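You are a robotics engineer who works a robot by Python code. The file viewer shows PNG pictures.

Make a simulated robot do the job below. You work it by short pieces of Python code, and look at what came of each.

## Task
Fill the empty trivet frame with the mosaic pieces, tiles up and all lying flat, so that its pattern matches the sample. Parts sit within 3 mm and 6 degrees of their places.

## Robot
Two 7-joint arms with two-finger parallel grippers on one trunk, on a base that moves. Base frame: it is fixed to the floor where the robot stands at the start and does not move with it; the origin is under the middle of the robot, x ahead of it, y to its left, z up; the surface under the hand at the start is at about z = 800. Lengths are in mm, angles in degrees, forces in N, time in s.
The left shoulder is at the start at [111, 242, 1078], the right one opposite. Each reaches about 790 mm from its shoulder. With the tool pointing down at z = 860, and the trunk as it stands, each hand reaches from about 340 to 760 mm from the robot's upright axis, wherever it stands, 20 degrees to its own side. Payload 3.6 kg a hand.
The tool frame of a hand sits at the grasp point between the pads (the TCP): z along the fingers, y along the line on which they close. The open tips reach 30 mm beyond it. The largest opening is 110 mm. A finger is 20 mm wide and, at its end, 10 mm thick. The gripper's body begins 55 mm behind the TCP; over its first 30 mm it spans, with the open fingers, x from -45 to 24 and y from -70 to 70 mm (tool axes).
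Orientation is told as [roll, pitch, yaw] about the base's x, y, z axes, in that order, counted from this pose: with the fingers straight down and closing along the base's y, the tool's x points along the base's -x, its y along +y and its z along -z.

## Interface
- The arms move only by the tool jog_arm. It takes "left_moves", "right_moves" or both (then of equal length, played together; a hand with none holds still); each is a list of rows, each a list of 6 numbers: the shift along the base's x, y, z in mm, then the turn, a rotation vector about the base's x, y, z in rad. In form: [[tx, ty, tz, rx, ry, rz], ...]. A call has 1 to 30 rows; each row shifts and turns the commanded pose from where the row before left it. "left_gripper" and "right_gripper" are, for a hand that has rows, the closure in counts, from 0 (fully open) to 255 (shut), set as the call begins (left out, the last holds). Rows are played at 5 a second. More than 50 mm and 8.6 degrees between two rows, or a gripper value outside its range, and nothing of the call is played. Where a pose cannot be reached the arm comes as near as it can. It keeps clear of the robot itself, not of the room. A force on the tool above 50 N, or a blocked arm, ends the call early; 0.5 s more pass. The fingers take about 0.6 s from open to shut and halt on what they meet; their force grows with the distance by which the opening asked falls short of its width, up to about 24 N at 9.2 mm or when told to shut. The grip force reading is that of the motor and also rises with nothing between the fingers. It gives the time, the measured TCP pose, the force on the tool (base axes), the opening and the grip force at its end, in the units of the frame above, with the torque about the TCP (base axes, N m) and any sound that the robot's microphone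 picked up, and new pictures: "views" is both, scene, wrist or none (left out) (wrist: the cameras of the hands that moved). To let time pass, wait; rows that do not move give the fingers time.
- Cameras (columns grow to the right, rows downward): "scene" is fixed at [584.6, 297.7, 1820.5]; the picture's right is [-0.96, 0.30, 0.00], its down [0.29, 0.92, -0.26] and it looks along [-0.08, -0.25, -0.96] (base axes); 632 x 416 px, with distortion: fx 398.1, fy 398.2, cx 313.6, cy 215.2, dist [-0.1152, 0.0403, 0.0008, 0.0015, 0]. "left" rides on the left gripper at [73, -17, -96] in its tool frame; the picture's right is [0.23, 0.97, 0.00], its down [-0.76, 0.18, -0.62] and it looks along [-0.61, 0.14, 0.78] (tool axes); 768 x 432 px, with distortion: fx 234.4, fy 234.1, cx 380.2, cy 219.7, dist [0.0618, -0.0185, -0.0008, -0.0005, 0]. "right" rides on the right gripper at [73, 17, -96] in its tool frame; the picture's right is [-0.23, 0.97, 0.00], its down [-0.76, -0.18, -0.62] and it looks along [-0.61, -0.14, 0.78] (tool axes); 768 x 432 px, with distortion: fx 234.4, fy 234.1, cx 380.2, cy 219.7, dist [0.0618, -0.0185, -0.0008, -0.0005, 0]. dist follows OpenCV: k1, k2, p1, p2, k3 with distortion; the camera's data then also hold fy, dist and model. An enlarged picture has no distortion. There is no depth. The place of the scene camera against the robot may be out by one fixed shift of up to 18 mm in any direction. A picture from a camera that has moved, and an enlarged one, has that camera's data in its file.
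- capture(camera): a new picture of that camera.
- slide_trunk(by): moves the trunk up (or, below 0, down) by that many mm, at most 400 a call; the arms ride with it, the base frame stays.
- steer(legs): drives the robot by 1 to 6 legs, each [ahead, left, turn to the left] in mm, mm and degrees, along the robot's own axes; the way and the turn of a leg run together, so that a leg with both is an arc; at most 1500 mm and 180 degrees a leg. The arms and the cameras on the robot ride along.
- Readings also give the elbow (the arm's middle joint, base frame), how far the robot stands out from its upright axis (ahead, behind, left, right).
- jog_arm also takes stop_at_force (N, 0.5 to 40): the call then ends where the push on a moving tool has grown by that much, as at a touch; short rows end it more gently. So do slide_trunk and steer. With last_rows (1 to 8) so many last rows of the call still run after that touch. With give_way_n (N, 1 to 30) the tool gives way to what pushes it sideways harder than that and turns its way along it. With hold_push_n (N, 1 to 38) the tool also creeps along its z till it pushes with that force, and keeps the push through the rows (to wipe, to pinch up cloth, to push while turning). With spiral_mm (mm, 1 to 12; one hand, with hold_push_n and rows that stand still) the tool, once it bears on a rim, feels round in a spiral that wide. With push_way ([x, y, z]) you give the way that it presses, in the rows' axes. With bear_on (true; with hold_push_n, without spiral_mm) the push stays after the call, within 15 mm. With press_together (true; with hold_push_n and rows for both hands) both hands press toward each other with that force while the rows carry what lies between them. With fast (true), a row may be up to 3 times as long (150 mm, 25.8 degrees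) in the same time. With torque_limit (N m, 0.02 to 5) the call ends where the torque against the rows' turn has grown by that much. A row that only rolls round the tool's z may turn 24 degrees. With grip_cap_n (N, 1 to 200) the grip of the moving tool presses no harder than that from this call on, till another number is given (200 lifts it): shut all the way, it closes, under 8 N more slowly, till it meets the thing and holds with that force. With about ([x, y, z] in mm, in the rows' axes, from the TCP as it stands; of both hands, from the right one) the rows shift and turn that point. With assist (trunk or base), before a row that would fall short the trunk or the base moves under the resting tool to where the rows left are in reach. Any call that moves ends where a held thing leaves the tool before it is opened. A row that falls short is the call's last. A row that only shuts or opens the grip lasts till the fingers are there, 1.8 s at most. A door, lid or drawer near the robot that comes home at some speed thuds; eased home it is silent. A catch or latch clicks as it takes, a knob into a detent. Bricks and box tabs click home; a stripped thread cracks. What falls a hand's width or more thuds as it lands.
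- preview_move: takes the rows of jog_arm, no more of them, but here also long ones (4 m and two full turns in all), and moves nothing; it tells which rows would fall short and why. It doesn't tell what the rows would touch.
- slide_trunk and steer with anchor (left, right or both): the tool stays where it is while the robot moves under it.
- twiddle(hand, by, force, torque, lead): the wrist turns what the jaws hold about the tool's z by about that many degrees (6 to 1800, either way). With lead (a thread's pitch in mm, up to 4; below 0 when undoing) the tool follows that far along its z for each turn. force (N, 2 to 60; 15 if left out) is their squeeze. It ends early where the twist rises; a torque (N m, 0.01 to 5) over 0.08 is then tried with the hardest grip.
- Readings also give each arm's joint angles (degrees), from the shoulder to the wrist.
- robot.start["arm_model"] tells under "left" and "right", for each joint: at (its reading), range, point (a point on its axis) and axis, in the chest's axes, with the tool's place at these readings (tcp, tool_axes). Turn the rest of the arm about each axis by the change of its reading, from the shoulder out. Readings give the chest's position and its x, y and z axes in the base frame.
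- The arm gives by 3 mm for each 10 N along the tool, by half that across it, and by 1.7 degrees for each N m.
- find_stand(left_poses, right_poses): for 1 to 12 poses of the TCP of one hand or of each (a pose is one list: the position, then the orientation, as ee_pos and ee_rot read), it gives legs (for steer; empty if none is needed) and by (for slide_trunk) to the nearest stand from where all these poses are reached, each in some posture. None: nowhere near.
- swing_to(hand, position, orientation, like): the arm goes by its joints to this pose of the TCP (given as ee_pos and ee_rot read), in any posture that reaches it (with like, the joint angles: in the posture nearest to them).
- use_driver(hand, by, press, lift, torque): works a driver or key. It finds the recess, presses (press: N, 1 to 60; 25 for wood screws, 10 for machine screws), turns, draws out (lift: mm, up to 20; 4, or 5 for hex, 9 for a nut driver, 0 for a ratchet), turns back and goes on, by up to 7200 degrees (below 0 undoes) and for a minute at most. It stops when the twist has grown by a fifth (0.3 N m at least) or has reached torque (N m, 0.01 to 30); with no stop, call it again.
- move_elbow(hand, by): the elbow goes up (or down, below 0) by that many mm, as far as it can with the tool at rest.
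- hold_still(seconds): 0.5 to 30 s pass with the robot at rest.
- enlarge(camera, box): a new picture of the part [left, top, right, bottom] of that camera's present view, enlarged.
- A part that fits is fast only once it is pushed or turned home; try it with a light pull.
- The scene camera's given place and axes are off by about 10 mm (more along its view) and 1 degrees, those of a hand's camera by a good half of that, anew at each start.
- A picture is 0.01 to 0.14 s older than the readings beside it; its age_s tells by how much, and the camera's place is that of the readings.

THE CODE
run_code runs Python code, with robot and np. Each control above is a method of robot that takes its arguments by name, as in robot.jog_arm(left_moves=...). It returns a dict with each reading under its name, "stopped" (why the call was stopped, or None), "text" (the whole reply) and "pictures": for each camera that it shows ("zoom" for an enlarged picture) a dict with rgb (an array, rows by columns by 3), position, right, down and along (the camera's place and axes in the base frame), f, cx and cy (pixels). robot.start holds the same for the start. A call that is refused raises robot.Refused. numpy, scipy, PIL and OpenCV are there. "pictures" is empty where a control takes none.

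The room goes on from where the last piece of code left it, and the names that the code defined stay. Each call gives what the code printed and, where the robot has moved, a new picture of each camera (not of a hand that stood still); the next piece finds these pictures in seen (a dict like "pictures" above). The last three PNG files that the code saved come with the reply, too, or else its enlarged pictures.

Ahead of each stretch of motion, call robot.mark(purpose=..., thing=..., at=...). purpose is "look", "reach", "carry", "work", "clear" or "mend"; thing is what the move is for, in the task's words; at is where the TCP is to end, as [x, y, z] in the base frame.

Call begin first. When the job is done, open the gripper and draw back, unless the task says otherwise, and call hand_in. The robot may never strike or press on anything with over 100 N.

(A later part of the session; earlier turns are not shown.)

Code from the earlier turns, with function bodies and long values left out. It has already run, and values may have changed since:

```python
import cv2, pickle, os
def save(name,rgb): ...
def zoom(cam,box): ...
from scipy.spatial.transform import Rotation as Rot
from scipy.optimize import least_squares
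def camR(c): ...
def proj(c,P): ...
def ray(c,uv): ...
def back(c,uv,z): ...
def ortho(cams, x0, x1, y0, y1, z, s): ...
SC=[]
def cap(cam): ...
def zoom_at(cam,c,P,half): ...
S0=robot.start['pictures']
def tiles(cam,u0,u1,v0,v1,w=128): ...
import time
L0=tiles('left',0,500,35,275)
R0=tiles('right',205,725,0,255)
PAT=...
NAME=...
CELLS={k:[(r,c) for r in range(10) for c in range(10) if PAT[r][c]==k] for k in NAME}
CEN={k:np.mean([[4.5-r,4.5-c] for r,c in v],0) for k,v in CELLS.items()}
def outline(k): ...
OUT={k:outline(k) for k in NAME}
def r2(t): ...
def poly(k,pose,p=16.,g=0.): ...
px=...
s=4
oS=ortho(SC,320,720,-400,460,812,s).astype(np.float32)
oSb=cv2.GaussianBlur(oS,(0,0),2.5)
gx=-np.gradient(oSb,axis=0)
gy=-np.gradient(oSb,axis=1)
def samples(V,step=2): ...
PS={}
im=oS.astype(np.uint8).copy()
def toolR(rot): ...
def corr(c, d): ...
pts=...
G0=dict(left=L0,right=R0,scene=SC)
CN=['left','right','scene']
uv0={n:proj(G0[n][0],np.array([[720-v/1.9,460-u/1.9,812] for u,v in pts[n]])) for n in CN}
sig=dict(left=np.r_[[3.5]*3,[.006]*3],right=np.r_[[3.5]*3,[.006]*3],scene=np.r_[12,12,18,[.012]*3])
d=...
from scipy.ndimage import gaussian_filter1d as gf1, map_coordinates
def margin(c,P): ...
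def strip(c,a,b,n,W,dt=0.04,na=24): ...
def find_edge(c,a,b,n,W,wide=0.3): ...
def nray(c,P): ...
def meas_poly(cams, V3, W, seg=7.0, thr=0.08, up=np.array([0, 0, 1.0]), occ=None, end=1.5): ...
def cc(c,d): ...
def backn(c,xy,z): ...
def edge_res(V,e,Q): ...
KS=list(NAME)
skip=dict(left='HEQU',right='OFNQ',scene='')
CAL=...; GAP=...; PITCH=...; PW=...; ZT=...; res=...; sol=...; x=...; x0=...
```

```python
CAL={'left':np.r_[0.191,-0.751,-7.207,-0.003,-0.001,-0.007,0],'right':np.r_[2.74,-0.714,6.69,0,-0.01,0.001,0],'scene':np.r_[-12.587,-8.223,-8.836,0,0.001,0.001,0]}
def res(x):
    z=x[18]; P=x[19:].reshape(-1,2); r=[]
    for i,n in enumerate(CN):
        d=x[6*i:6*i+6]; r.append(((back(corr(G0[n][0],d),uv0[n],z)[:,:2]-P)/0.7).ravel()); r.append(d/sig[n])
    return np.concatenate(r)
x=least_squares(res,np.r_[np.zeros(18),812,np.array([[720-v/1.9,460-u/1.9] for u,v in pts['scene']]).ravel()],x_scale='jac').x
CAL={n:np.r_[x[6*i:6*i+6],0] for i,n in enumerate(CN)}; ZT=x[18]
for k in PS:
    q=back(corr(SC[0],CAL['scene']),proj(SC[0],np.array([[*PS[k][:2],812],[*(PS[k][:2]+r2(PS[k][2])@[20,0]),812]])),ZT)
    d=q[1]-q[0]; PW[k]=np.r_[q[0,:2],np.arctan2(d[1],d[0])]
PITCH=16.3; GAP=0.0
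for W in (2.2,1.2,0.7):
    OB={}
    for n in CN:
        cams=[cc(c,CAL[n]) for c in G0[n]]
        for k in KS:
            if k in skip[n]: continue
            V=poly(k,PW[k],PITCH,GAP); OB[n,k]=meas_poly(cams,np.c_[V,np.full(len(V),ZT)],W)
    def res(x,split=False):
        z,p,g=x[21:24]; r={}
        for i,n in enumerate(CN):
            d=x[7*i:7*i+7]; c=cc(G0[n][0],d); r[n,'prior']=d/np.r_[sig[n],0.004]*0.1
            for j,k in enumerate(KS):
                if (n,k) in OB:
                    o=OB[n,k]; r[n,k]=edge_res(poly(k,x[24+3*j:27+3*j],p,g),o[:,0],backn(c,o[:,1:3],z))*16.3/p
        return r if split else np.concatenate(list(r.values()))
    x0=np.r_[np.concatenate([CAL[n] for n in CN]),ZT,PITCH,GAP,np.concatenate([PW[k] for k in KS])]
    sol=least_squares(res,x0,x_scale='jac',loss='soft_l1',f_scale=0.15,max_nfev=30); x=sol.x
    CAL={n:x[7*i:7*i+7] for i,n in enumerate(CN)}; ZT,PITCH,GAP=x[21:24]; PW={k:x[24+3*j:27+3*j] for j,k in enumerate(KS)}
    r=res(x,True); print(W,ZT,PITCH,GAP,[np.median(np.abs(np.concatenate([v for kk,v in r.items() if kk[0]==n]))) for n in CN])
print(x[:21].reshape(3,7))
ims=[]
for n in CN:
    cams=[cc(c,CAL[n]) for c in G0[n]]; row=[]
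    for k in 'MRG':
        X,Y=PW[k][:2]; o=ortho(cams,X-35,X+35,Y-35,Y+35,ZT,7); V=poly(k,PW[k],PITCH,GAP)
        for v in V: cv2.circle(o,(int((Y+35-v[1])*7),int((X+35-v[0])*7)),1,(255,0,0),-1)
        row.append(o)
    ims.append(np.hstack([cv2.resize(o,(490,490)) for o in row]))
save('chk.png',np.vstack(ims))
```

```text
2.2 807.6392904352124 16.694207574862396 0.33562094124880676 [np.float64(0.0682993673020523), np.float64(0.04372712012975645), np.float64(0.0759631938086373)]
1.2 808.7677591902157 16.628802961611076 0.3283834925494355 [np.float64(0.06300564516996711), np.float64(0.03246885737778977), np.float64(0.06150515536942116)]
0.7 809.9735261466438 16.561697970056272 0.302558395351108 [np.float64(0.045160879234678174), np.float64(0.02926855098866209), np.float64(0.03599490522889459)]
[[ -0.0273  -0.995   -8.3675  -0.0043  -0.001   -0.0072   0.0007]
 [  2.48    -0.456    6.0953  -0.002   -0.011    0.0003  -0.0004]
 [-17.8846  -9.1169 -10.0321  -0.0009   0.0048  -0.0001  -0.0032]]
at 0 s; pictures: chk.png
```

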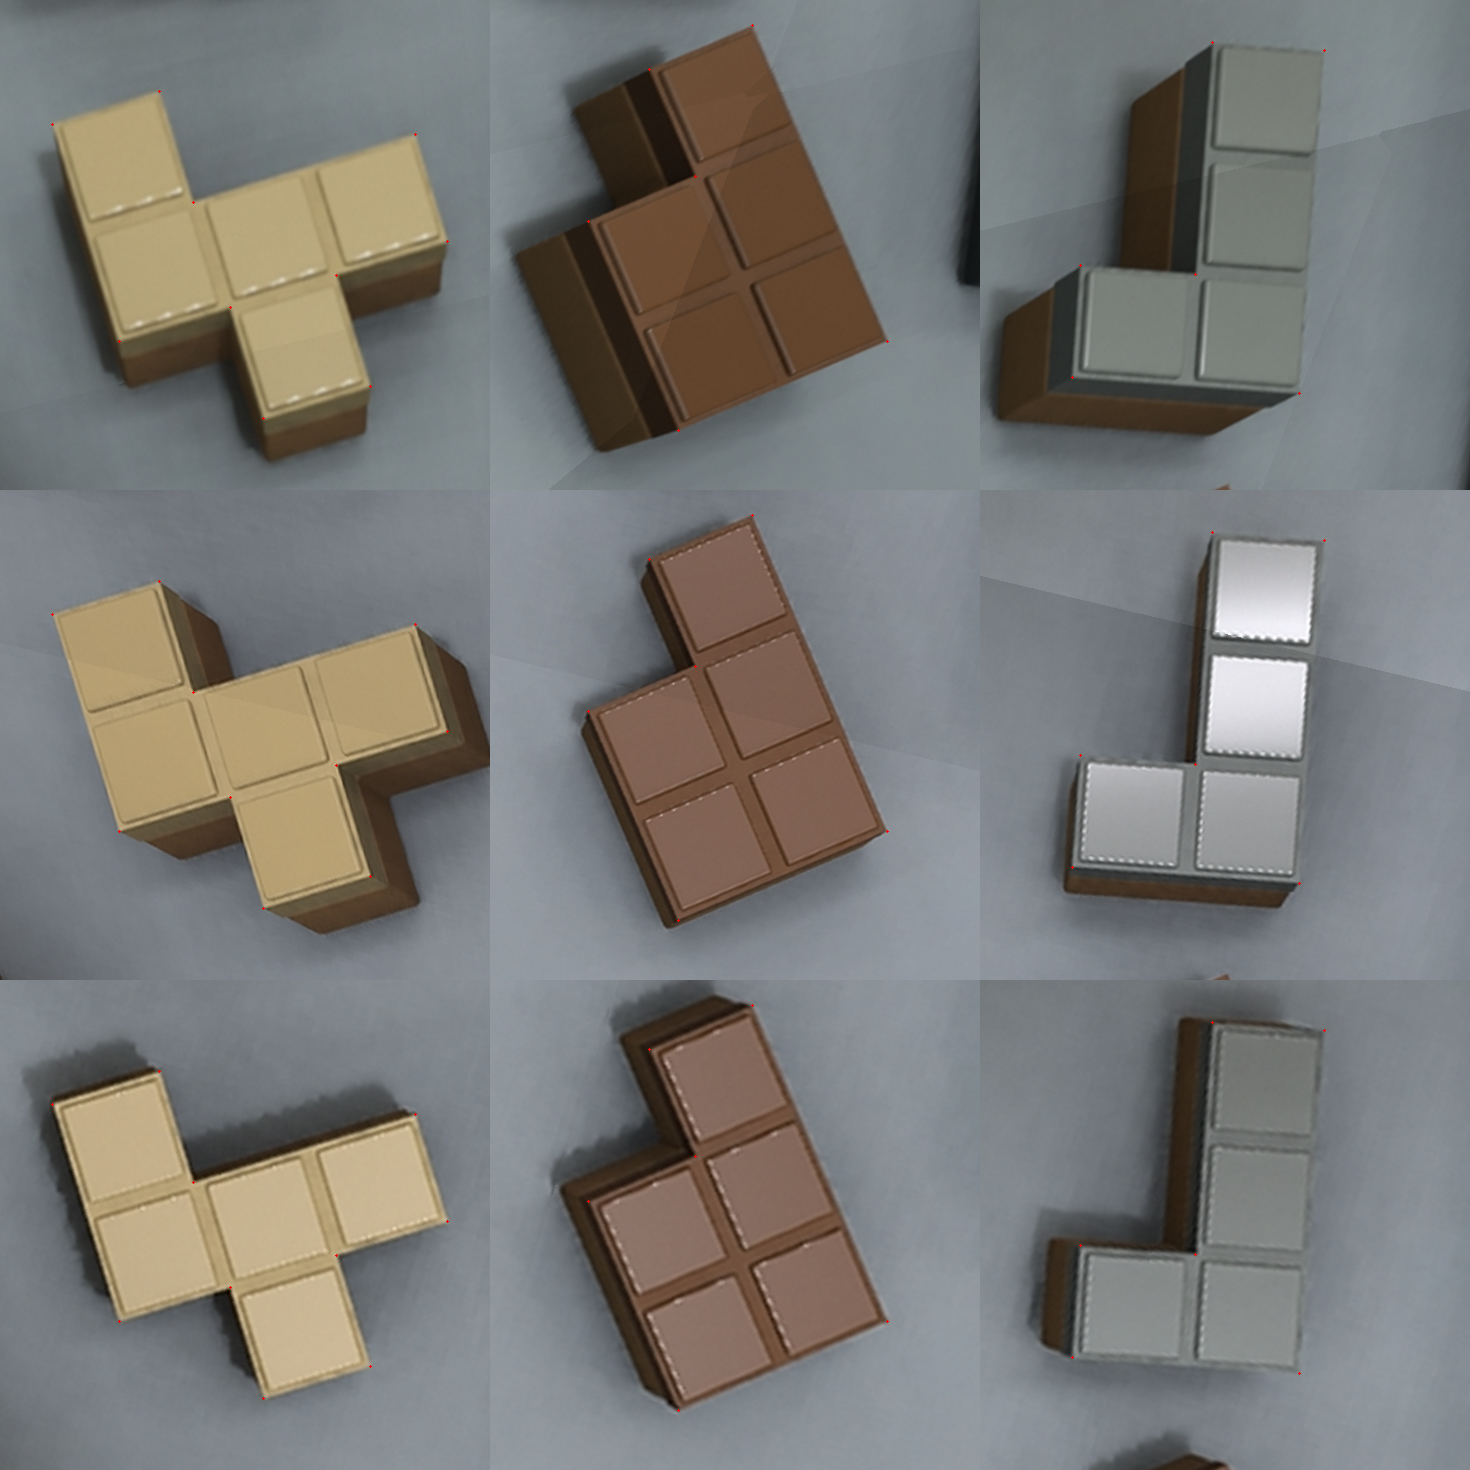

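```python
CC={n:[cc(c,CAL[n]) for c in G0[n]] for n in CN}
for n in CN: print(n,CC[n][0]['position'])
Fc=back(CC['scene'][0],uv0['scene'][:4],ZT)[:,:2]; print(Fc)
FR=np.r_[Fc.mean(0),np.arctan2(*(Fc[0]+Fc[1]-Fc[2]-Fc[3])[::-1])]; print(FR,np.degrees(FR[2]),np.linalg.norm(Fc-np.roll(Fc,1,0),axis=1))
def orthof(cams,pose,x0,x1,y0,y1,z,s):
    xs=x1-(np.arange(int(round((x1-x0)*s)))+.5)/s; ys=y1-(np.arange(int(round((y1-y0)*s)))+.5)/s
    X,Y=np.meshgrid(xs,ys,indexing='ij'); Q=np.stack([X,Y],-1)@r2(pose[2]).T+np.array(pose[:2]); P=np.concatenate([Q,np.full(X.shape+(1,),z)],-1)
    out=np.zeros(X.shape+(3,),np.uint8); best=np.zeros(X.shape)
    for c in cams:
        uv=proj(c,P).astype(np.float32); h,w=c['rgb'].shape[:2]
        m=np.minimum(np.minimum(uv[...,0],w-1-uv[...,0]),np.minimum(uv[...,1],h-1-uv[...,1]))
        m[((P-c['position'])@c['along'])<=0]=-1
        if m.max()<=0: continue
        im=cv2.remap(c['rgb'],uv[...,0],uv[...,1],cv2.INTER_CUBIC)
        k=m>best; out[k]=im[k]; best[k]=m[k]
    return out
def gam(o,g=0.6): return (255*(o/255.)**g).astype(np.uint8)
ims=[]
for n in CN:
    ims.append(np.hstack([gam(orthof(CC[n],FR,sx*88-20,sx*88+20,sy*88-20,sy*88+20,ZT,10)) for sx,sy in [(1,1),(1,-1),(-1,1),(-1,-1)]]))
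save('chk.png',np.vstack(ims))
```

```text
left [ 294.877   210.0103 1151.0302]
right [ 339.8117  -36.8671 1224.546 ]
scene [ 599.8553  286.5171 1832.5763]
[[598.5159 167.8475]
 [600.9695 -25.2172]
 [407.677  -28.4428]
 [405.1642 165.3162]]
[503.0816  69.8759   0.0149] 0.8530283731414385 [193.3682 193.0802 193.3194 193.7753]
at 0 s; pictures: chk.png
```

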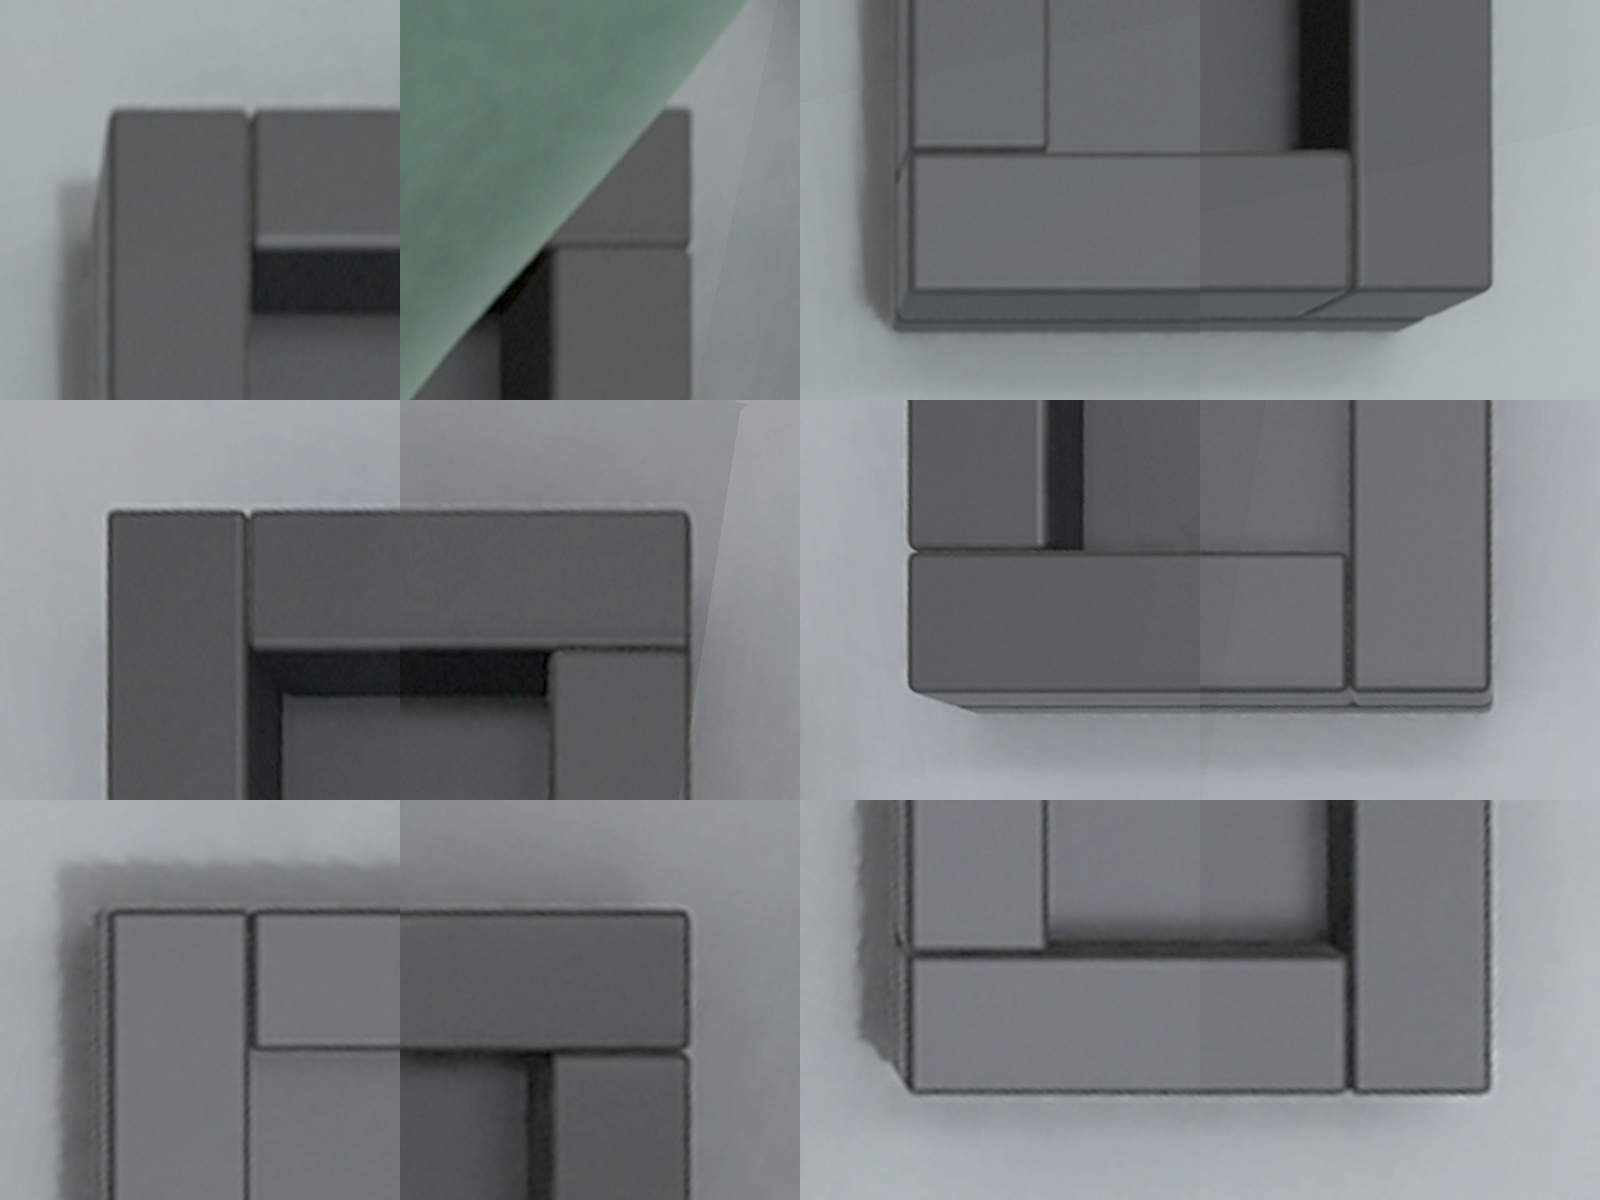

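```python
rows=[]
for n in CN:
    for k in KS:
        if k in skip[n] or k in 'FNTAK': continue
        V=poly(k,PW[k],PITCH,GAP); V3=np.c_[V,np.full(len(V),ZT)]
        for a,b in zip(V3,np.roll(V3,-1,0)):
            L=np.linalg.norm(b-a)
            if L<30: continue
            d=(b-a)/L; nn=np.cross(d,[0,0,1.]); m=(a+b)/2; v=CC[n][0]['position']-m
            tn=v@nn/v[2]; ta=v@d/v[2]
            if tn<0.0 or tn>1.3 or abs(ta)>1: continue
            A=m-d*3+d*ta*5;B=m+d*3+d*ta*5
            box=np.array([A-nn*2,B-nn*2,A+nn*16,B+nn*16]); ms=[margin(c,box) for c in CC[n]]; i=np.argmax(ms)
            if ms[i]<0: continue
            t,im=strip(CC[n][i],A+nn*7,B+nn*7,nn,9,0.02); rows.append((tn,im.mean(0)))
img=np.full((1310,901,3),255,np.uint8)
for tn,pr in rows: img[max(int(tn*1000)-5,0):int(tn*1000)+5]=gam(pr,0.7)
for t in range(0,17,1): img[::4,(t+2)*50 if t<16 else 900]=(255,0,0)
save('chk.png',img)
```

```text
at 0 s; pictures: chk.png
```

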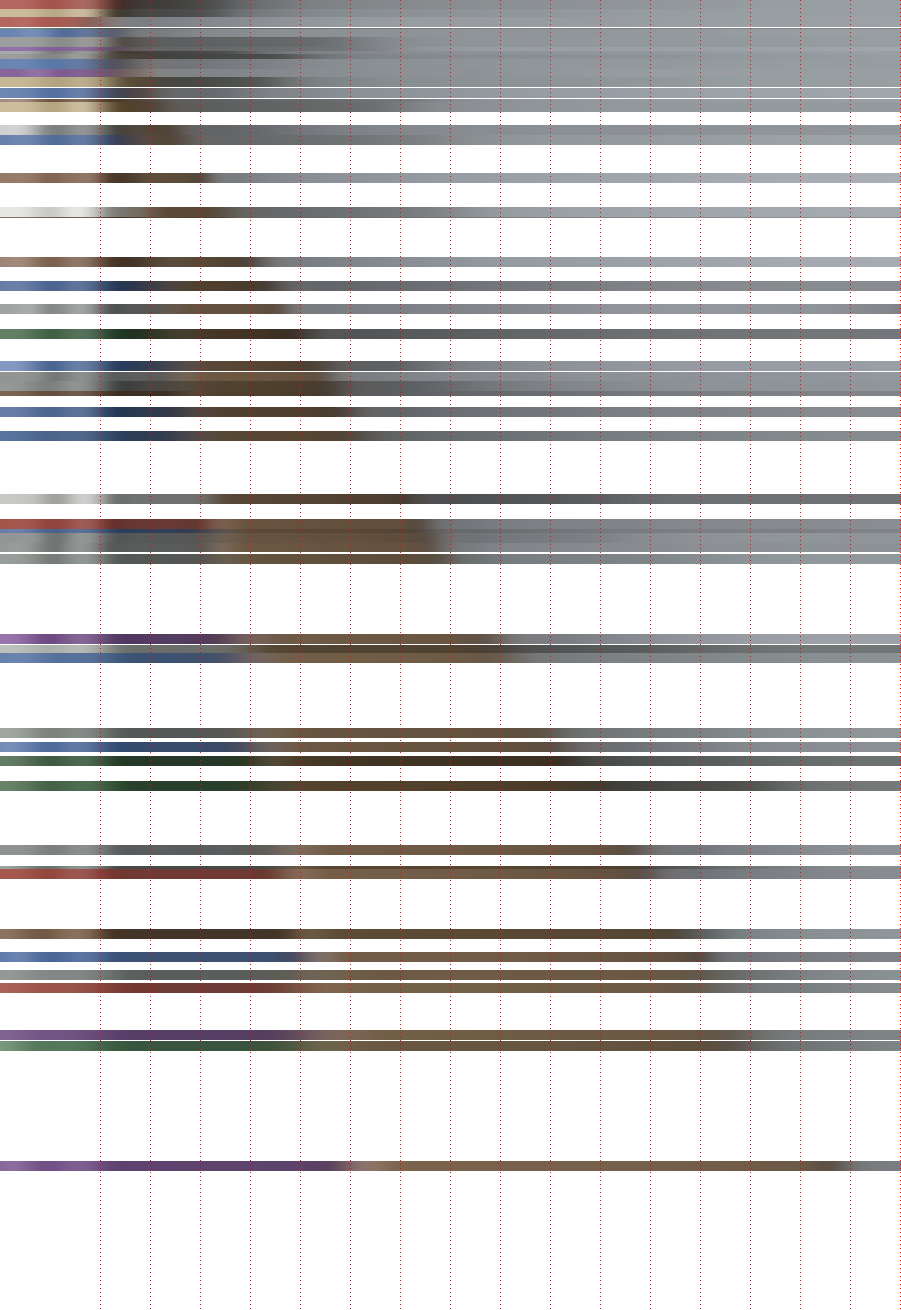

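```python
ST=robot.start
def T_of(r,h): 
    T=np.eye(4); T[:3,:3]=toolR(r[h+'_ee_rot']); T[:3,3]=r[h+'_ee_pos']; return T
def ap(T,P): return np.asarray(P,float)@T[:3,:3].T+T[:3,3]
FT={}
for h in ('left','right'):
    T=T_of(ST,h)
    FT[h]=[zoom_at(h,S0[h],ap(T,[0,s*57,18]),64) for s in (-1,1)]
save('f.png',np.vstack([np.hstack([gam(c['rgb'][:430],0.7) for c in FT[h]]) for h in FT]))
a=zoom('scene',[330,95,420,160]); b=zoom('scene',[370,55,440,105])
save('g.png',np.hstack([a['rgb'][:410],b['rgb'][:410]]))
```

```text
at 0 s; pictures: f.png, g.png
```

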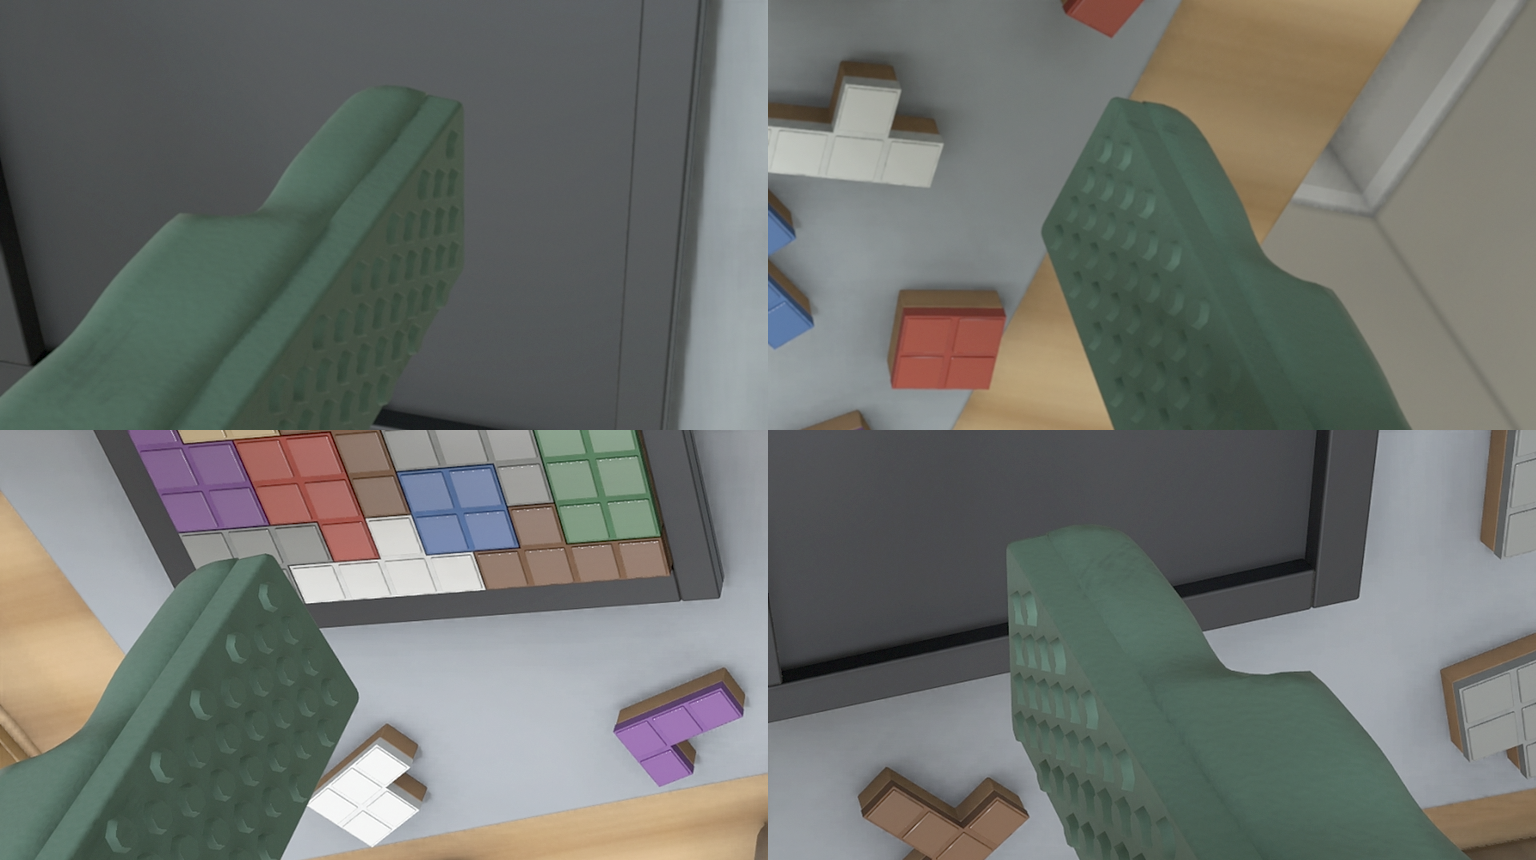

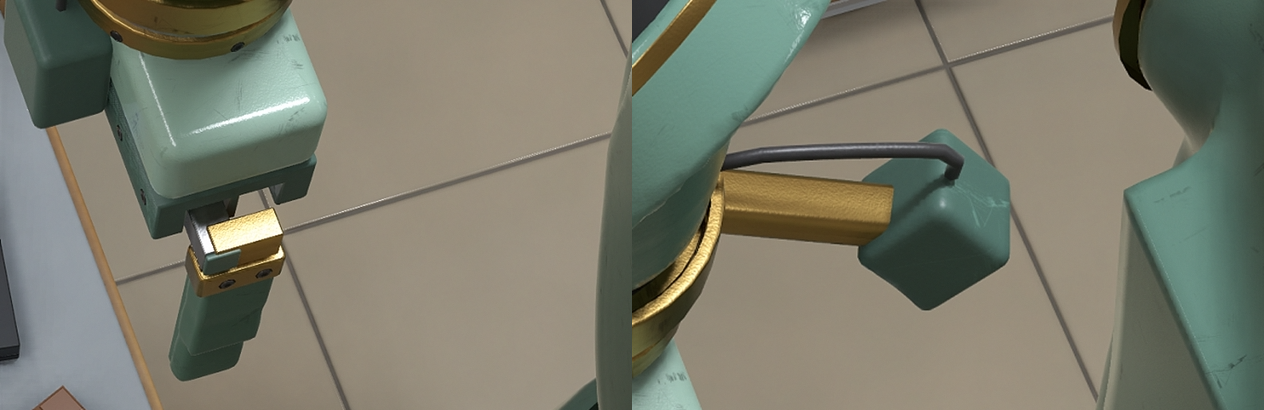

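```python
tip=dict(left=[[(464,100),(464,275)],[(345,96),(273,234)]],right=[[(272,125),(360,267)],[(239,113),(245,305)]])
for h in tip:
    T=T_of(ST,h); w=ST[h+'_gripper_width']/2
    def res(x):
        r=[]
        for i,s in enumerate((-1,1)):
            c=corr(FT[h][i],x[:6]); r.append(((proj(c,ap(T,[[x[6],s*w,30],[-x[6],s*w,30]]))-tip[h][i])/np.array([2,5])).ravel())
        r.append((x[3:6]-CAL[h][3:6])/0.004); r.append(x[:3]/6)
        return np.concatenate(r)
    s=least_squares(res,np.r_[CAL[h][:6],10],x_scale='jac'); print(h,s.x,s.fun)
```

```text
left [ 1.1361 -2.0784 -7.5157 -0.0038 -0.001  -0.0067  9.7509] [-0.1467  0.4931  0.102  -0.5947  0.5427  0.0613 -0.5139 -0.0337  0.1384  0.0124  0.1387  0.1893 -0.3464 -1.2526]
right [11.2962 -6.063   5.6829 -0.0013 -0.0102 -0.0005  9.6463] [-0.4508 -0.2588  0.5701  0.3565  0.163   0.7479 -0.1906 -0.9666  0.18    0.1921 -0.1982  1.8827 -1.0105  0.9472]
at 0 s; pictures: none, as the robot has not moved
```

```python
def tipres(h,d,hw=9.7):
    T=T_of(ST,h); w=55; r=[]
    for i,s in enumerate((-1,1)):
        c=corr(FT[h][i],d); r.append(((proj(c,ap(T,[[hw,s*w,30],[-hw,s*w,30]]))-tip[h][i])/np.array([3,6])).ravel())
    return np.concatenate(r)
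def res(x,split=False):
    z,p,g=x[21:24]; r={}
    for i,n in enumerate(CN):
        d=x[7*i:7*i+7]; c=cc(G0[n][0],d); r[n,'prior']=d/np.r_[sig[n]*1.6,0.003]*0.1
        if n!='scene': r[n,'tip']=tipres(n,d)*0.1
        for j,k in enumerate(KS):
            if (n,k) in OB:
                o=OB[n,k]; r[n,k]=edge_res(poly(k,x[24+3*j:27+3*j],p,g),o[:,0],backn(c,o[:,1:3],z))*16.3/p*WT.get((n,k),1)
    return r if split else np.concatenate(list(r.values()))
x=np.r_[np.concatenate([CAL[n] for n in CN]),ZT,PITCH,GAP,np.concatenate([PW[k] for k in KS])]
for it in range(3):
    WT={}; r=res(x,True); WT={k:1/np.sqrt(1+(r[k]/0.1)**2) for k in OB}
    x=least_squares(res,x,x_scale='jac',max_nfev=20).x
CAL={n:x[7*i:7*i+7] for i,n in enumerate(CN)}; ZT,PITCH,GAP=x[21:24]; PW={k:x[24+3*j:27+3*j] for j,k in enumerate(KS)}
print(x[:21].reshape(3,7),ZT,PITCH,GAP); r=res(x,True); print(r['left','tip']*10,r['right','tip']*10)
CC={n:[cc(c,CAL[n]) for c in G0[n]] for n in CN}
Fc=back(CC['scene'][0],uv0['scene'][:4],ZT)[:,:2]
FR=np.r_[Fc.mean(0),np.arctan2(*(Fc[0]+Fc[1]-Fc[2]-Fc[3])[::-1])]; print(FR,np.linalg.norm(Fc-np.roll(Fc,1,0),axis=1))
for k in KS: print(k,NAME[k],PW[k][:2].round(1),np.degrees(PW[k][2]).round(1))
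```

```text
[[ 1.2135 -1.9776 -7.8541 -0.0043 -0.0012 -0.007   0.    ]
 [11.4462 -6.2862  5.7744 -0.0021 -0.0112  0.0006 -0.0003]
 [-6.5234 -7.4605 13.6622 -0.0009  0.0041  0.0004 -0.0015]] 821.1574064040051 15.974881356086014 0.2918923736722021
[ 0.2049  0.2935  0.3471 -0.8165 -0.1596 -0.0942 -0.6724 -0.3327] [-0.7284  0.0297  0.239   0.6261  0.4436  0.5688  0.2726 -0.6847]
[494.8598  75.8353   0.0145] [186.5232 186.2865 186.4709 186.9251]
A brown Y [445.2 291.4] 7.8
B white Y [500.4 322.6] 7.0
C grey P [642.9 227.6] -75.2
D green 2x3 [571.4 -60.4] -1.1
E blue square [628.1 -48.2] 34.1
F red P [420.7 375.4] -14.2
G grey L [476.3 -93.2] 85.8
H brown T [651.   43.4] -136.6
I purple P [635.2 366.2] 131.6
J purple L [ 653.3 -198. ] 103.4
K red square [567.2 383.1] -76.9
L blue L [552.8 314.2] 53.6
M tan F [488.7 220.5] 106.9
N white square [381.8 290.2] 105.1
O green P [645.8 124.8] -95.6
P red L [630.9 288.3] 106.1
Q white P [ 657.1 -326.2] 118.1
R brown P [413.1 -91.2] -66.8
S grey V [552.2 225.6] 4.2
T tan P [393.1 206.4] 2.9
U blue 2x3 [656.8 -96.4] 87.1
at 0 s; pictures: none, as the robot has not moved
```

```python
a=zoom('scene',[125,85,255,215]); b=zoom('right',[265,225,425,305]); c=zoom('right',[520,175,720,290])
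BK=[a,b,c]
```

```text
at 0 s; pictures: 083_zoom.png, 084_zoom.png, 085_zoom.png
```

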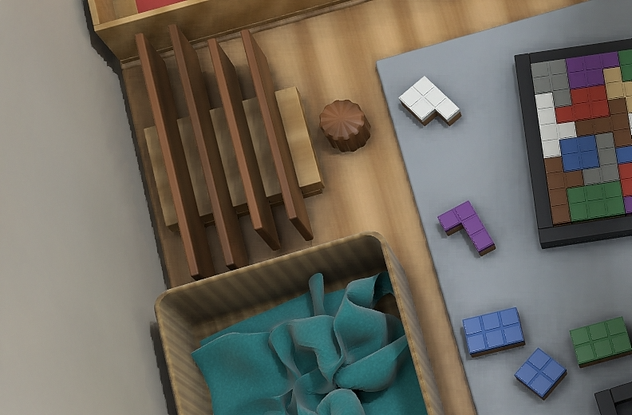

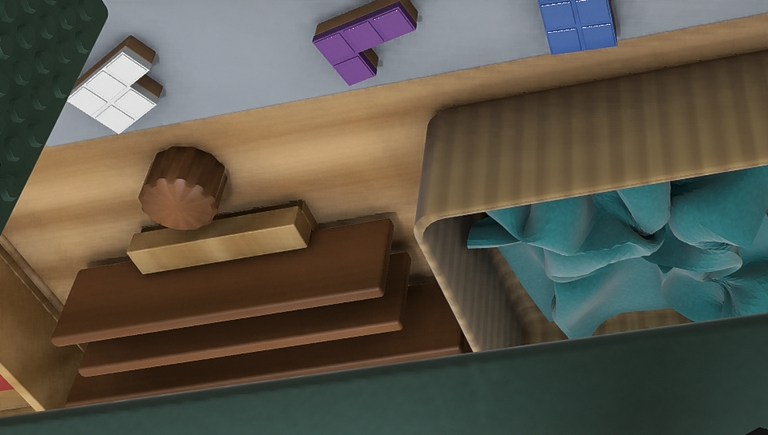

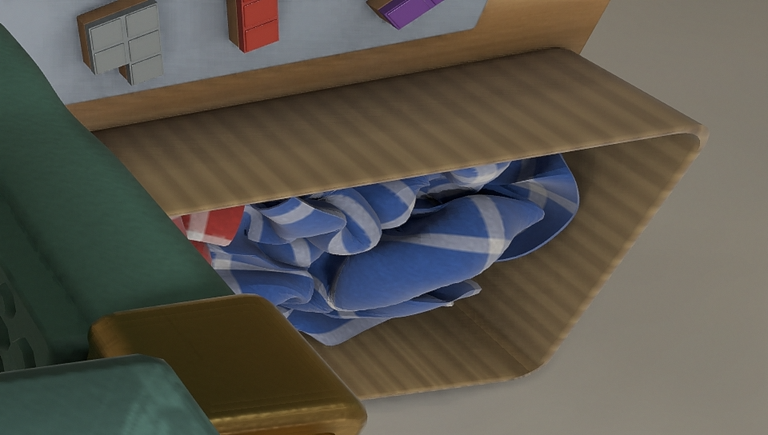

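```python
def tri(obs):
    A=np.zeros((3,3));b=np.zeros(3)
    for c,uv in obs:
        d=ray(c,uv)[0]; M=np.eye(3)-np.outer(d,d); A+=M; b+=M@c['position']
    return np.linalg.solve(A,b)
a=corr(BK[0],CAL['scene']); b=corr(BK[1],CAL['right']); c=corr(BK[2],CAL['right'])
print('basket rim corner',tri([(a,(378,233)),(b,(416,222))]))
print('knob top',tri([(a,(343,120)),(b,(180,200))]))
print('rack corners',tri([(a,(296,240)),(b,(382,293))]),tri([(a,(246,30)),(b,(52,342))]))
print('basket foot',back(b,[(440,110),(767,50)],803),back(c,[(95,130),(560,48)],803))
print('rim',back(c,[(175,214),(700,122)],tri([(a,(378,233)),(b,(416,222))])[2]))
r=robot.preview_move(left_moves=[[70,60,-200,0,0,0.1],[110,-170,0,0,0,0],[70,250,0,0,0,0],[0,0,0,0,0,1.2],[0,0,0,0,0,-1.2],[0,0,0,0,0,-1.2]]); print(r)
```

```text
basket rim corner [ 722.4119 -187.3301  872.4101]
knob top [ 734.4435 -327.8844  821.5536]
rack corners [ 794.1381 -223.2289  849.0187] [ 791.4438 -419.4826  855.7302]
basket foot [[ 719.0483 -181.2412  803.    ]
 [ 716.1325  -13.8741  803.    ]] [[711.5823 230.7214 803.    ]
 [709.9447 459.172  803.    ]]
rim [[715.1294 236.2153 872.4101]
 [708.3872 460.3236 872.4101]]
{'stopped': None, 'text': 'every row is in reach', 'every row is in reach': '', 'pictures': {}}
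at 0 s; pictures: scene
```

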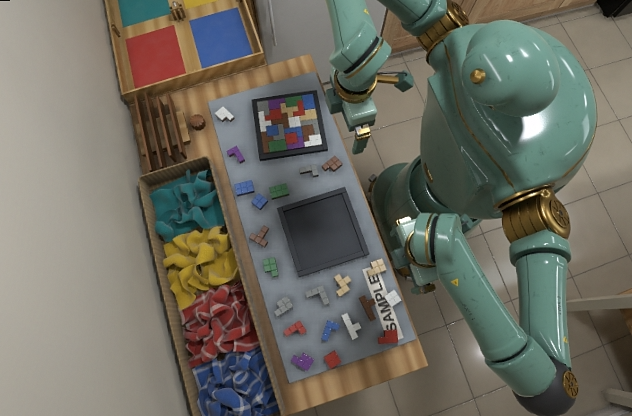

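```python
t=time.time()
for h,locs in (('left',[(560,140),(560,10),(430,140),(430,10),(640,366),(650,43),(390,290)]),('right',[(560,140),(560,10),(430,140),(430,10),(657,-326),(650,43),(413,-91)])):
    p=np.array(ST[h+'_ee_pos'])
    for L in locs:
        for sg in (1,-1):
            rows=[[L[0]-p[0],L[1]-p[1],850-p[2],0,0,0]]+[[0,0,0,0,0,sg*np.radians(15)]]*12
            r=robot.preview_move(**{h+'_moves':[[float(v) for v in q] for q in rows]}); print(h,L,sg,r['text'][:260].replace('\n',' '))
print(time.time()-t)
```

```text
left (560, 140) 1 left hand would fall short: row 9, 10, 11, 12, 13 (row 9: joint 3, 7 at its end (1 is at the shoulder); short by 2.0 mm and 8.0 degrees; another posture of the arm reaches the last pose; with assist the robot looks for a place from which the rows are in reach)
left (560, 140) -1 every row is in reach
left (560, 10) 1 left hand would fall short: row 9, 10, 11, 12, 13 (row 9: joint 3, 5, 7 at its end (1 is at the shoulder); short by 2.0 mm and 10.0 degrees; another posture of the arm reaches the last pose; with assist the robot looks for a place from which the rows are in re
left (560, 10) -1 every row is in reach
left (430, 140) 1 left hand would fall short: row 7, 8, 9, 10, 11, 12, 13 (row 7: joint 3, 7 at its end (1 is at the shoulder); short by 2.0 mm and 3.0 degrees; another posture of the arm reaches the last pose; with assist the robot looks for a place from which the rows are in 
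left (430, 140) -1 every row is in reach
left (430, 10) 1 left hand would fall short: row 7, 8, 9, 10, 11, 12, 13 (row 7: the arm would meet the other arm; short by 0.0 mm and 7.0 degrees; another posture of the arm reaches the last pose; with assist the robot looks for a place from which the rows are in reach)
left (430, 10) -1 every row is in reach
left (640, 366) 1 left hand would fall short: row 11, 12, 13 (row 11: joint 3, 7 at its end (1 is at the shoulder); short by 2.0 mm and 8.0 degrees; another posture of the arm reaches the last pose; with assist the robot looks for a place from which the rows are in reach)
left (640, 366) -1 every row is in reach
left (650, 43) 1 left hand would fall short: row 9, 10, 11, 12, 13 (row 9: joint 5, 7 at its end (1 is at the shoulder); short by 2.0 mm and 4.0 degrees; another posture of the arm reaches the last pose; with assist the robot looks for a place from which the rows are in reach)
left (650, 43) -1 every row is in reach
left (390, 290) 1 left hand would fall short: row 8, 9, 10, 11, 12, 13 (row 8: joint 3, 7 at its end (1 is at the shoulder); short by 2.0 mm and 17.0 degrees; another posture of the arm reaches the last pose; with assist the robot looks for a place from which the rows are in re
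left (390, 290) -1 every row is in reach
right (560, 140) 1 right hand would fall short: row 3, 4, 5, 6, 7, 8, 9, 10, 11, 12, 13 (row 3: joint 2, 7 at its end (1 is at the shoulder); short by 1.0 mm and 8.0 degrees; another posture of the arm reaches the last pose; with assist the robot looks for a place from which the
right (560, 140) -1 every row is in reach
right (560, 10) 1 right hand would fall short: row 4, 5, 6, 7, 8, 9, 10, 11, 12, 13 (row 4: joint 7 at its end (1 is at the shoulder); short by 0.0 mm and 11.0 degrees; another posture of the arm reaches the last pose; with assist the robot looks for a place from which the rows
right (560, 10) -1 every row is in reach
right (430, 140) 1 right hand would fall short: row 6, 7, 8, 9, 10, 11, 12, 13 (row 6: the arm would meet the other arm; short by 1.0 mm and 16.0 degrees; another posture of the arm reaches the last pose; with assist the robot looks for a place from which the rows are in reach)
right (430, 140) -1 every row is in reach
right (430, 10) 1 right hand would fall short: row 6, 7, 8, 9, 10, 11, 12, 13 (row 6: joint 7 at its end (1 is at the shoulder); short by 2.0 mm and 10.0 degrees; another posture of the arm reaches the last pose; with assist the robot looks for a place from which the rows are i
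right (430, 10) -1 every row is in reach
right (657, -326) 1 right hand would fall short: row 1, 2, 3, 4, 5, 6, 7, 8, 9, 10, 11, 12, 13 (row 1: joint 7 at its end (1 is at the shoulder); short by 80.0 mm and 0.0 degrees; another posture of the arm reaches the last pose; with assist the robot looks for a place from which
right (657, -326) -1 right hand would fall short: row 1, 2 (row 1: joint 7 at its end (1 is at the shoulder); short by 80.0 mm and 0.0 degrees; another posture of the arm reaches the last pose; with assist the robot looks for a place from which the rows are in reach)
right (650, 43) 1 right hand would fall short: row 1, 2, 3, 4, 5, 6, 7, 8, 9, 10, 11, 12, 13 (row 1: joint 7 at its end (1 is at the shoulder); short by 10.0 mm and 0.0 degrees; the last pose is in reach with the trunk moved by -150.0 mm; with assist the robot looks for a place
right (650, 43) -1 right hand would fall short: row 1, 2, 3, 4, 5, 6, 7, 8, 9, 10, 11, 12, 13 (row 1: joint 7 at its end (1 is at the shoulder); short by 10.0 mm and 0.0 degrees; the last pose is in reach with the trunk moved by -150.0 mm; with assist the robot looks for a place
right (413, -91) 1 right hand would fall short: row 6, 7, 8, 9, 10, 11, 12, 13 (row 6: joint 7 at its end (1 is at the shoulder); short by 1.0 mm and 8.0 degrees; another posture of the arm reaches the last pose; with assist the robot looks for a place from which the rows are in
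right (413, -91) -1 every row is in reach
9.785022020339966
at 0 s; pictures: scene
```

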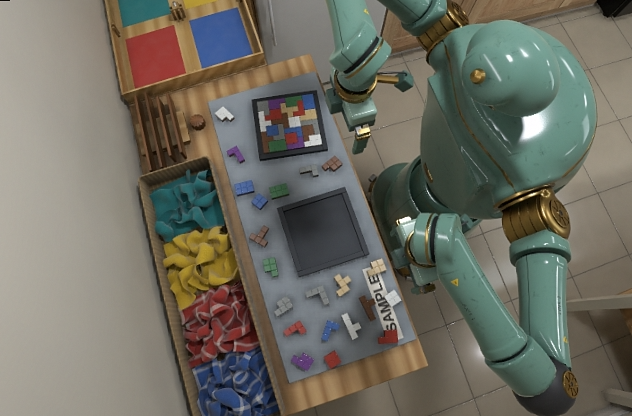

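```python
from scipy.optimize import linprog
import random
ADJ=[set(),set()]  # (i,j): i lies on the + side of j
def at(r,c): return PAT[r][c] if 0<=r<10 and 0<=c<10 else '#'
for r in range(-1,10):
    for c in range(-1,10):
        if at(r,c)!=at(r+1,c): ADJ[0].add((at(r,c),at(r+1,c)))
        if at(r,c)!=at(r,c+1): ADJ[1].add((at(r,c),at(r,c+1)))
IX={k:i for i,k in enumerate(KS)}
def lp(order,ax,gmin=0.3,dmax=1.2,cap=1.2):
    pos={k:i for i,k in enumerate(order)}; pos['#']=-1; n=21; A=[];b=[]
    for i,j in ADJ[ax]:
        r=np.zeros(3*n+1)
        if i!='#': r[IX[i]]=-1
        if j!='#': r[IX[j]]=1
        A.append(r); b.append(0.6-gmin)
        r=np.zeros(3*n+1)
        if pos[i]>pos[j]:
            r[n+IX[i]]=-1; r[2*n+IX[i]]=1
            if j!='#': r[IX[j]]=1
        else:
            r[n+IX[j]]=1; r[2*n+IX[j]]=1
            if i!='#': r[IX[i]]=-1
        A.append(r); b.append(0.6)
    for k in range(n):
        r=np.zeros(3*n+1); r[-1]=1; r[2*n+k]=-1; A.append(r); b.append(0)
    s=linprog(-np.r_[np.zeros(2*n),np.ones(n),5],A_ub=np.array(A),b_ub=b,bounds=[(-dmax,dmax)]*n+[(-3,3)]*n+[(0,cap)]*(n+1))
    return -s.fun,s.x
HAND={k:('right' if k in 'DEGJQRU' else 'left') for k in KS}
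def sc(order):
    sw=sum(HAND[a]!=HAND[b] for a,b in zip(order,order[1:]))
    return lp(order,0)[0]+lp(order,1)[0]-0.15*sw
def show(order):
    x=lp(order,0)[1]; y=lp(order,1)[1]
    print(order,round(sc(order),2),''.join(HAND[k][0] for k in order),[(k,round(x[42+IX[k]],2).item(),round(y[42+IX[k]],2).item()) for k in order if min(x[42+IX[k]],y[42+IX[k]])<1.19])
t=time.time()
for o in ['CIBFOMHPUNTSAEGLKDRJQ','ADGEBJKLHFCQRNSMITPOU','QJRSDKLGAETNHBPUMFOIC','UOTPIMSNCFHBLREKGQJAD']:
    show(o); cur=sc(o)
    for it in range(1200):
        l=list(o); i=random.randrange(21); m=random.choice([1,1,1,2,3]); seg=l[i:i+m]; del l[i:i+m]; j=random.randrange(len(l)+1); l[j:j]=seg; l=''.join(l); s=sc(l)
        if s>cur-0.02*random.random(): o,cur=l,s
    show(o); print(time.time()-t)
```

```text
CIBFOMHPUNTSAEGLKDRJQ 47.95 llllllllrllllrrllrrrr [('B', 0.65, 1.2), ('F', 1.2, 0.65), ('M', 0.65, 1.2), ('H', 0.8, 1.2), ('U', 0.65, 1.2), ('T', 0.65, 1.2), ('S', 0.65, 1.2), ('A', 1.2, 0.7), ('E', 1.2, 0.65), ('G', 0.85, 1.2), ('K', 1.0, 1.2), ('D', 0.65, 0.65), ('R', 0.65, 1.2), ('J', 0.65, 1.2), ('Q', 0.65, 1.05)]
CIOFBMHPUETASQDGRJNLK 51.75 llllllllrrlllrrrrrlll [('B', 0.6, 1.2), ('M', 0.6, 1.2), ('H', 0.75, 1.2), ('U', 0.6, 1.2), ('T', 0.6, 1.2), ('A', 0.6, 0.9), ('Q', 1.2, 1.05), ('D', 1.2, 1.05), ('G', 0.6, 1.2), ('J', 1.05, 1.2), ('N', 0.75, 1.2), ('L', 1.05, 1.2), ('K', 1.05, 1.2)]
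3.74180269241333
ADGEBJKLHFCQRNSMITPOU 47.2 lrrrlrlllllrrlllllllr [('D', 1.2, 0.68), ('E', 0.65, 1.2), ('B', 0.65, 1.2), ('K', 0.65, 1.2), ('F', 0.7, 1.2), ('C', 0.65, 0.68), ('Q', 0.65, 1.2), ('R', 0.8, 1.2), ('S', 0.8, 1.2), ('I', 0.65, 0.82), ('T', 0.8, 1.2), ('P', 0.85, 0.82), ('O', 0.65, 0.82), ('U', 0.65, 1.05)]
DUQRAGJEKLSTNPOBCIFHM 52.65 rrrrlrrrlllllllllllll [('A', 0.6, 1.2), ('J', 0.6, 1.2), ('E', 0.6, 1.2), ('K', 0.75, 1.2), ('L', 0.75, 1.2), ('S', 0.6, 1.2), ('T', 1.2, 1.05), ('B', 0.6, 1.2), ('C', 1.2, 0.9), ('I', 1.05, 1.2), ('F', 1.2, 1.05), ('H', 1.05, 1.2)]
7.771834373474121
QJRSDKLGAETNHBPUMFOIC 49.2 rrrlrllrlrlllllrlllll [('R', 0.6, 1.2), ('S', 0.6, 1.2), ('K', 0.75, 1.2), ('L', 0.75, 1.2), ('A', 0.6, 1.2), ('E', 0.75, 1.2), ('H', 0.9, 1.2), ('B', 0.6, 1.2), ('U', 0.6, 1.05), ('M', 0.6, 1.2), ('F', 0.75, 1.2), ('O', 0.6, 1.2), ('I', 1.2, 1.05), ('C', 0.75, 0.9)]
UQRJSTCKILDGNPFOAEBMH 53.3 rrrrllllllrrlllllrlll [('S', 0.65, 1.2), ('T', 1.2, 1.05), ('L', 0.65, 1.2), ('O', 0.85, 1.2), ('A', 0.65, 1.2), ('E', 0.8, 1.2), ('B', 0.65, 0.9), ('M', 0.85, 1.2), ('H', 0.85, 1.2)]
11.712469339370728
UOTPIMSNCFHBLREKGQJAD 48.0 rllllllllllllrrlrrrlr [('P', 0.6, 0.75), ('M', 0.6, 0.75), ('C', 0.75, 1.2), ('F', 0.9, 1.2), ('H', 0.9, 1.2), ('B', 0.6, 1.2), ('R', 0.75, 1.2), ('G', 0.6, 1.2), ('Q', 0.6, 0.75), ('J', 0.6, 0.9), ('A', 0.6, 0.9), ('D', 0.75, 1.05)]
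UCIFOMPBTSQRJNHLKEGDA 52.9 rlllllllllrrrllllrrrl [('O', 0.85, 1.2), ('M', 0.65, 1.2), ('P', 0.65, 1.2), ('B', 0.65, 1.2), ('T', 0.65, 1.2), ('Q', 1.2, 1.05), ('H', 0.65, 1.2), ('G', 0.65, 1.2), ('A', 0.8, 0.9)]
16.001645803451538
at 0 s; pictures: none, as the robot has not moved
```

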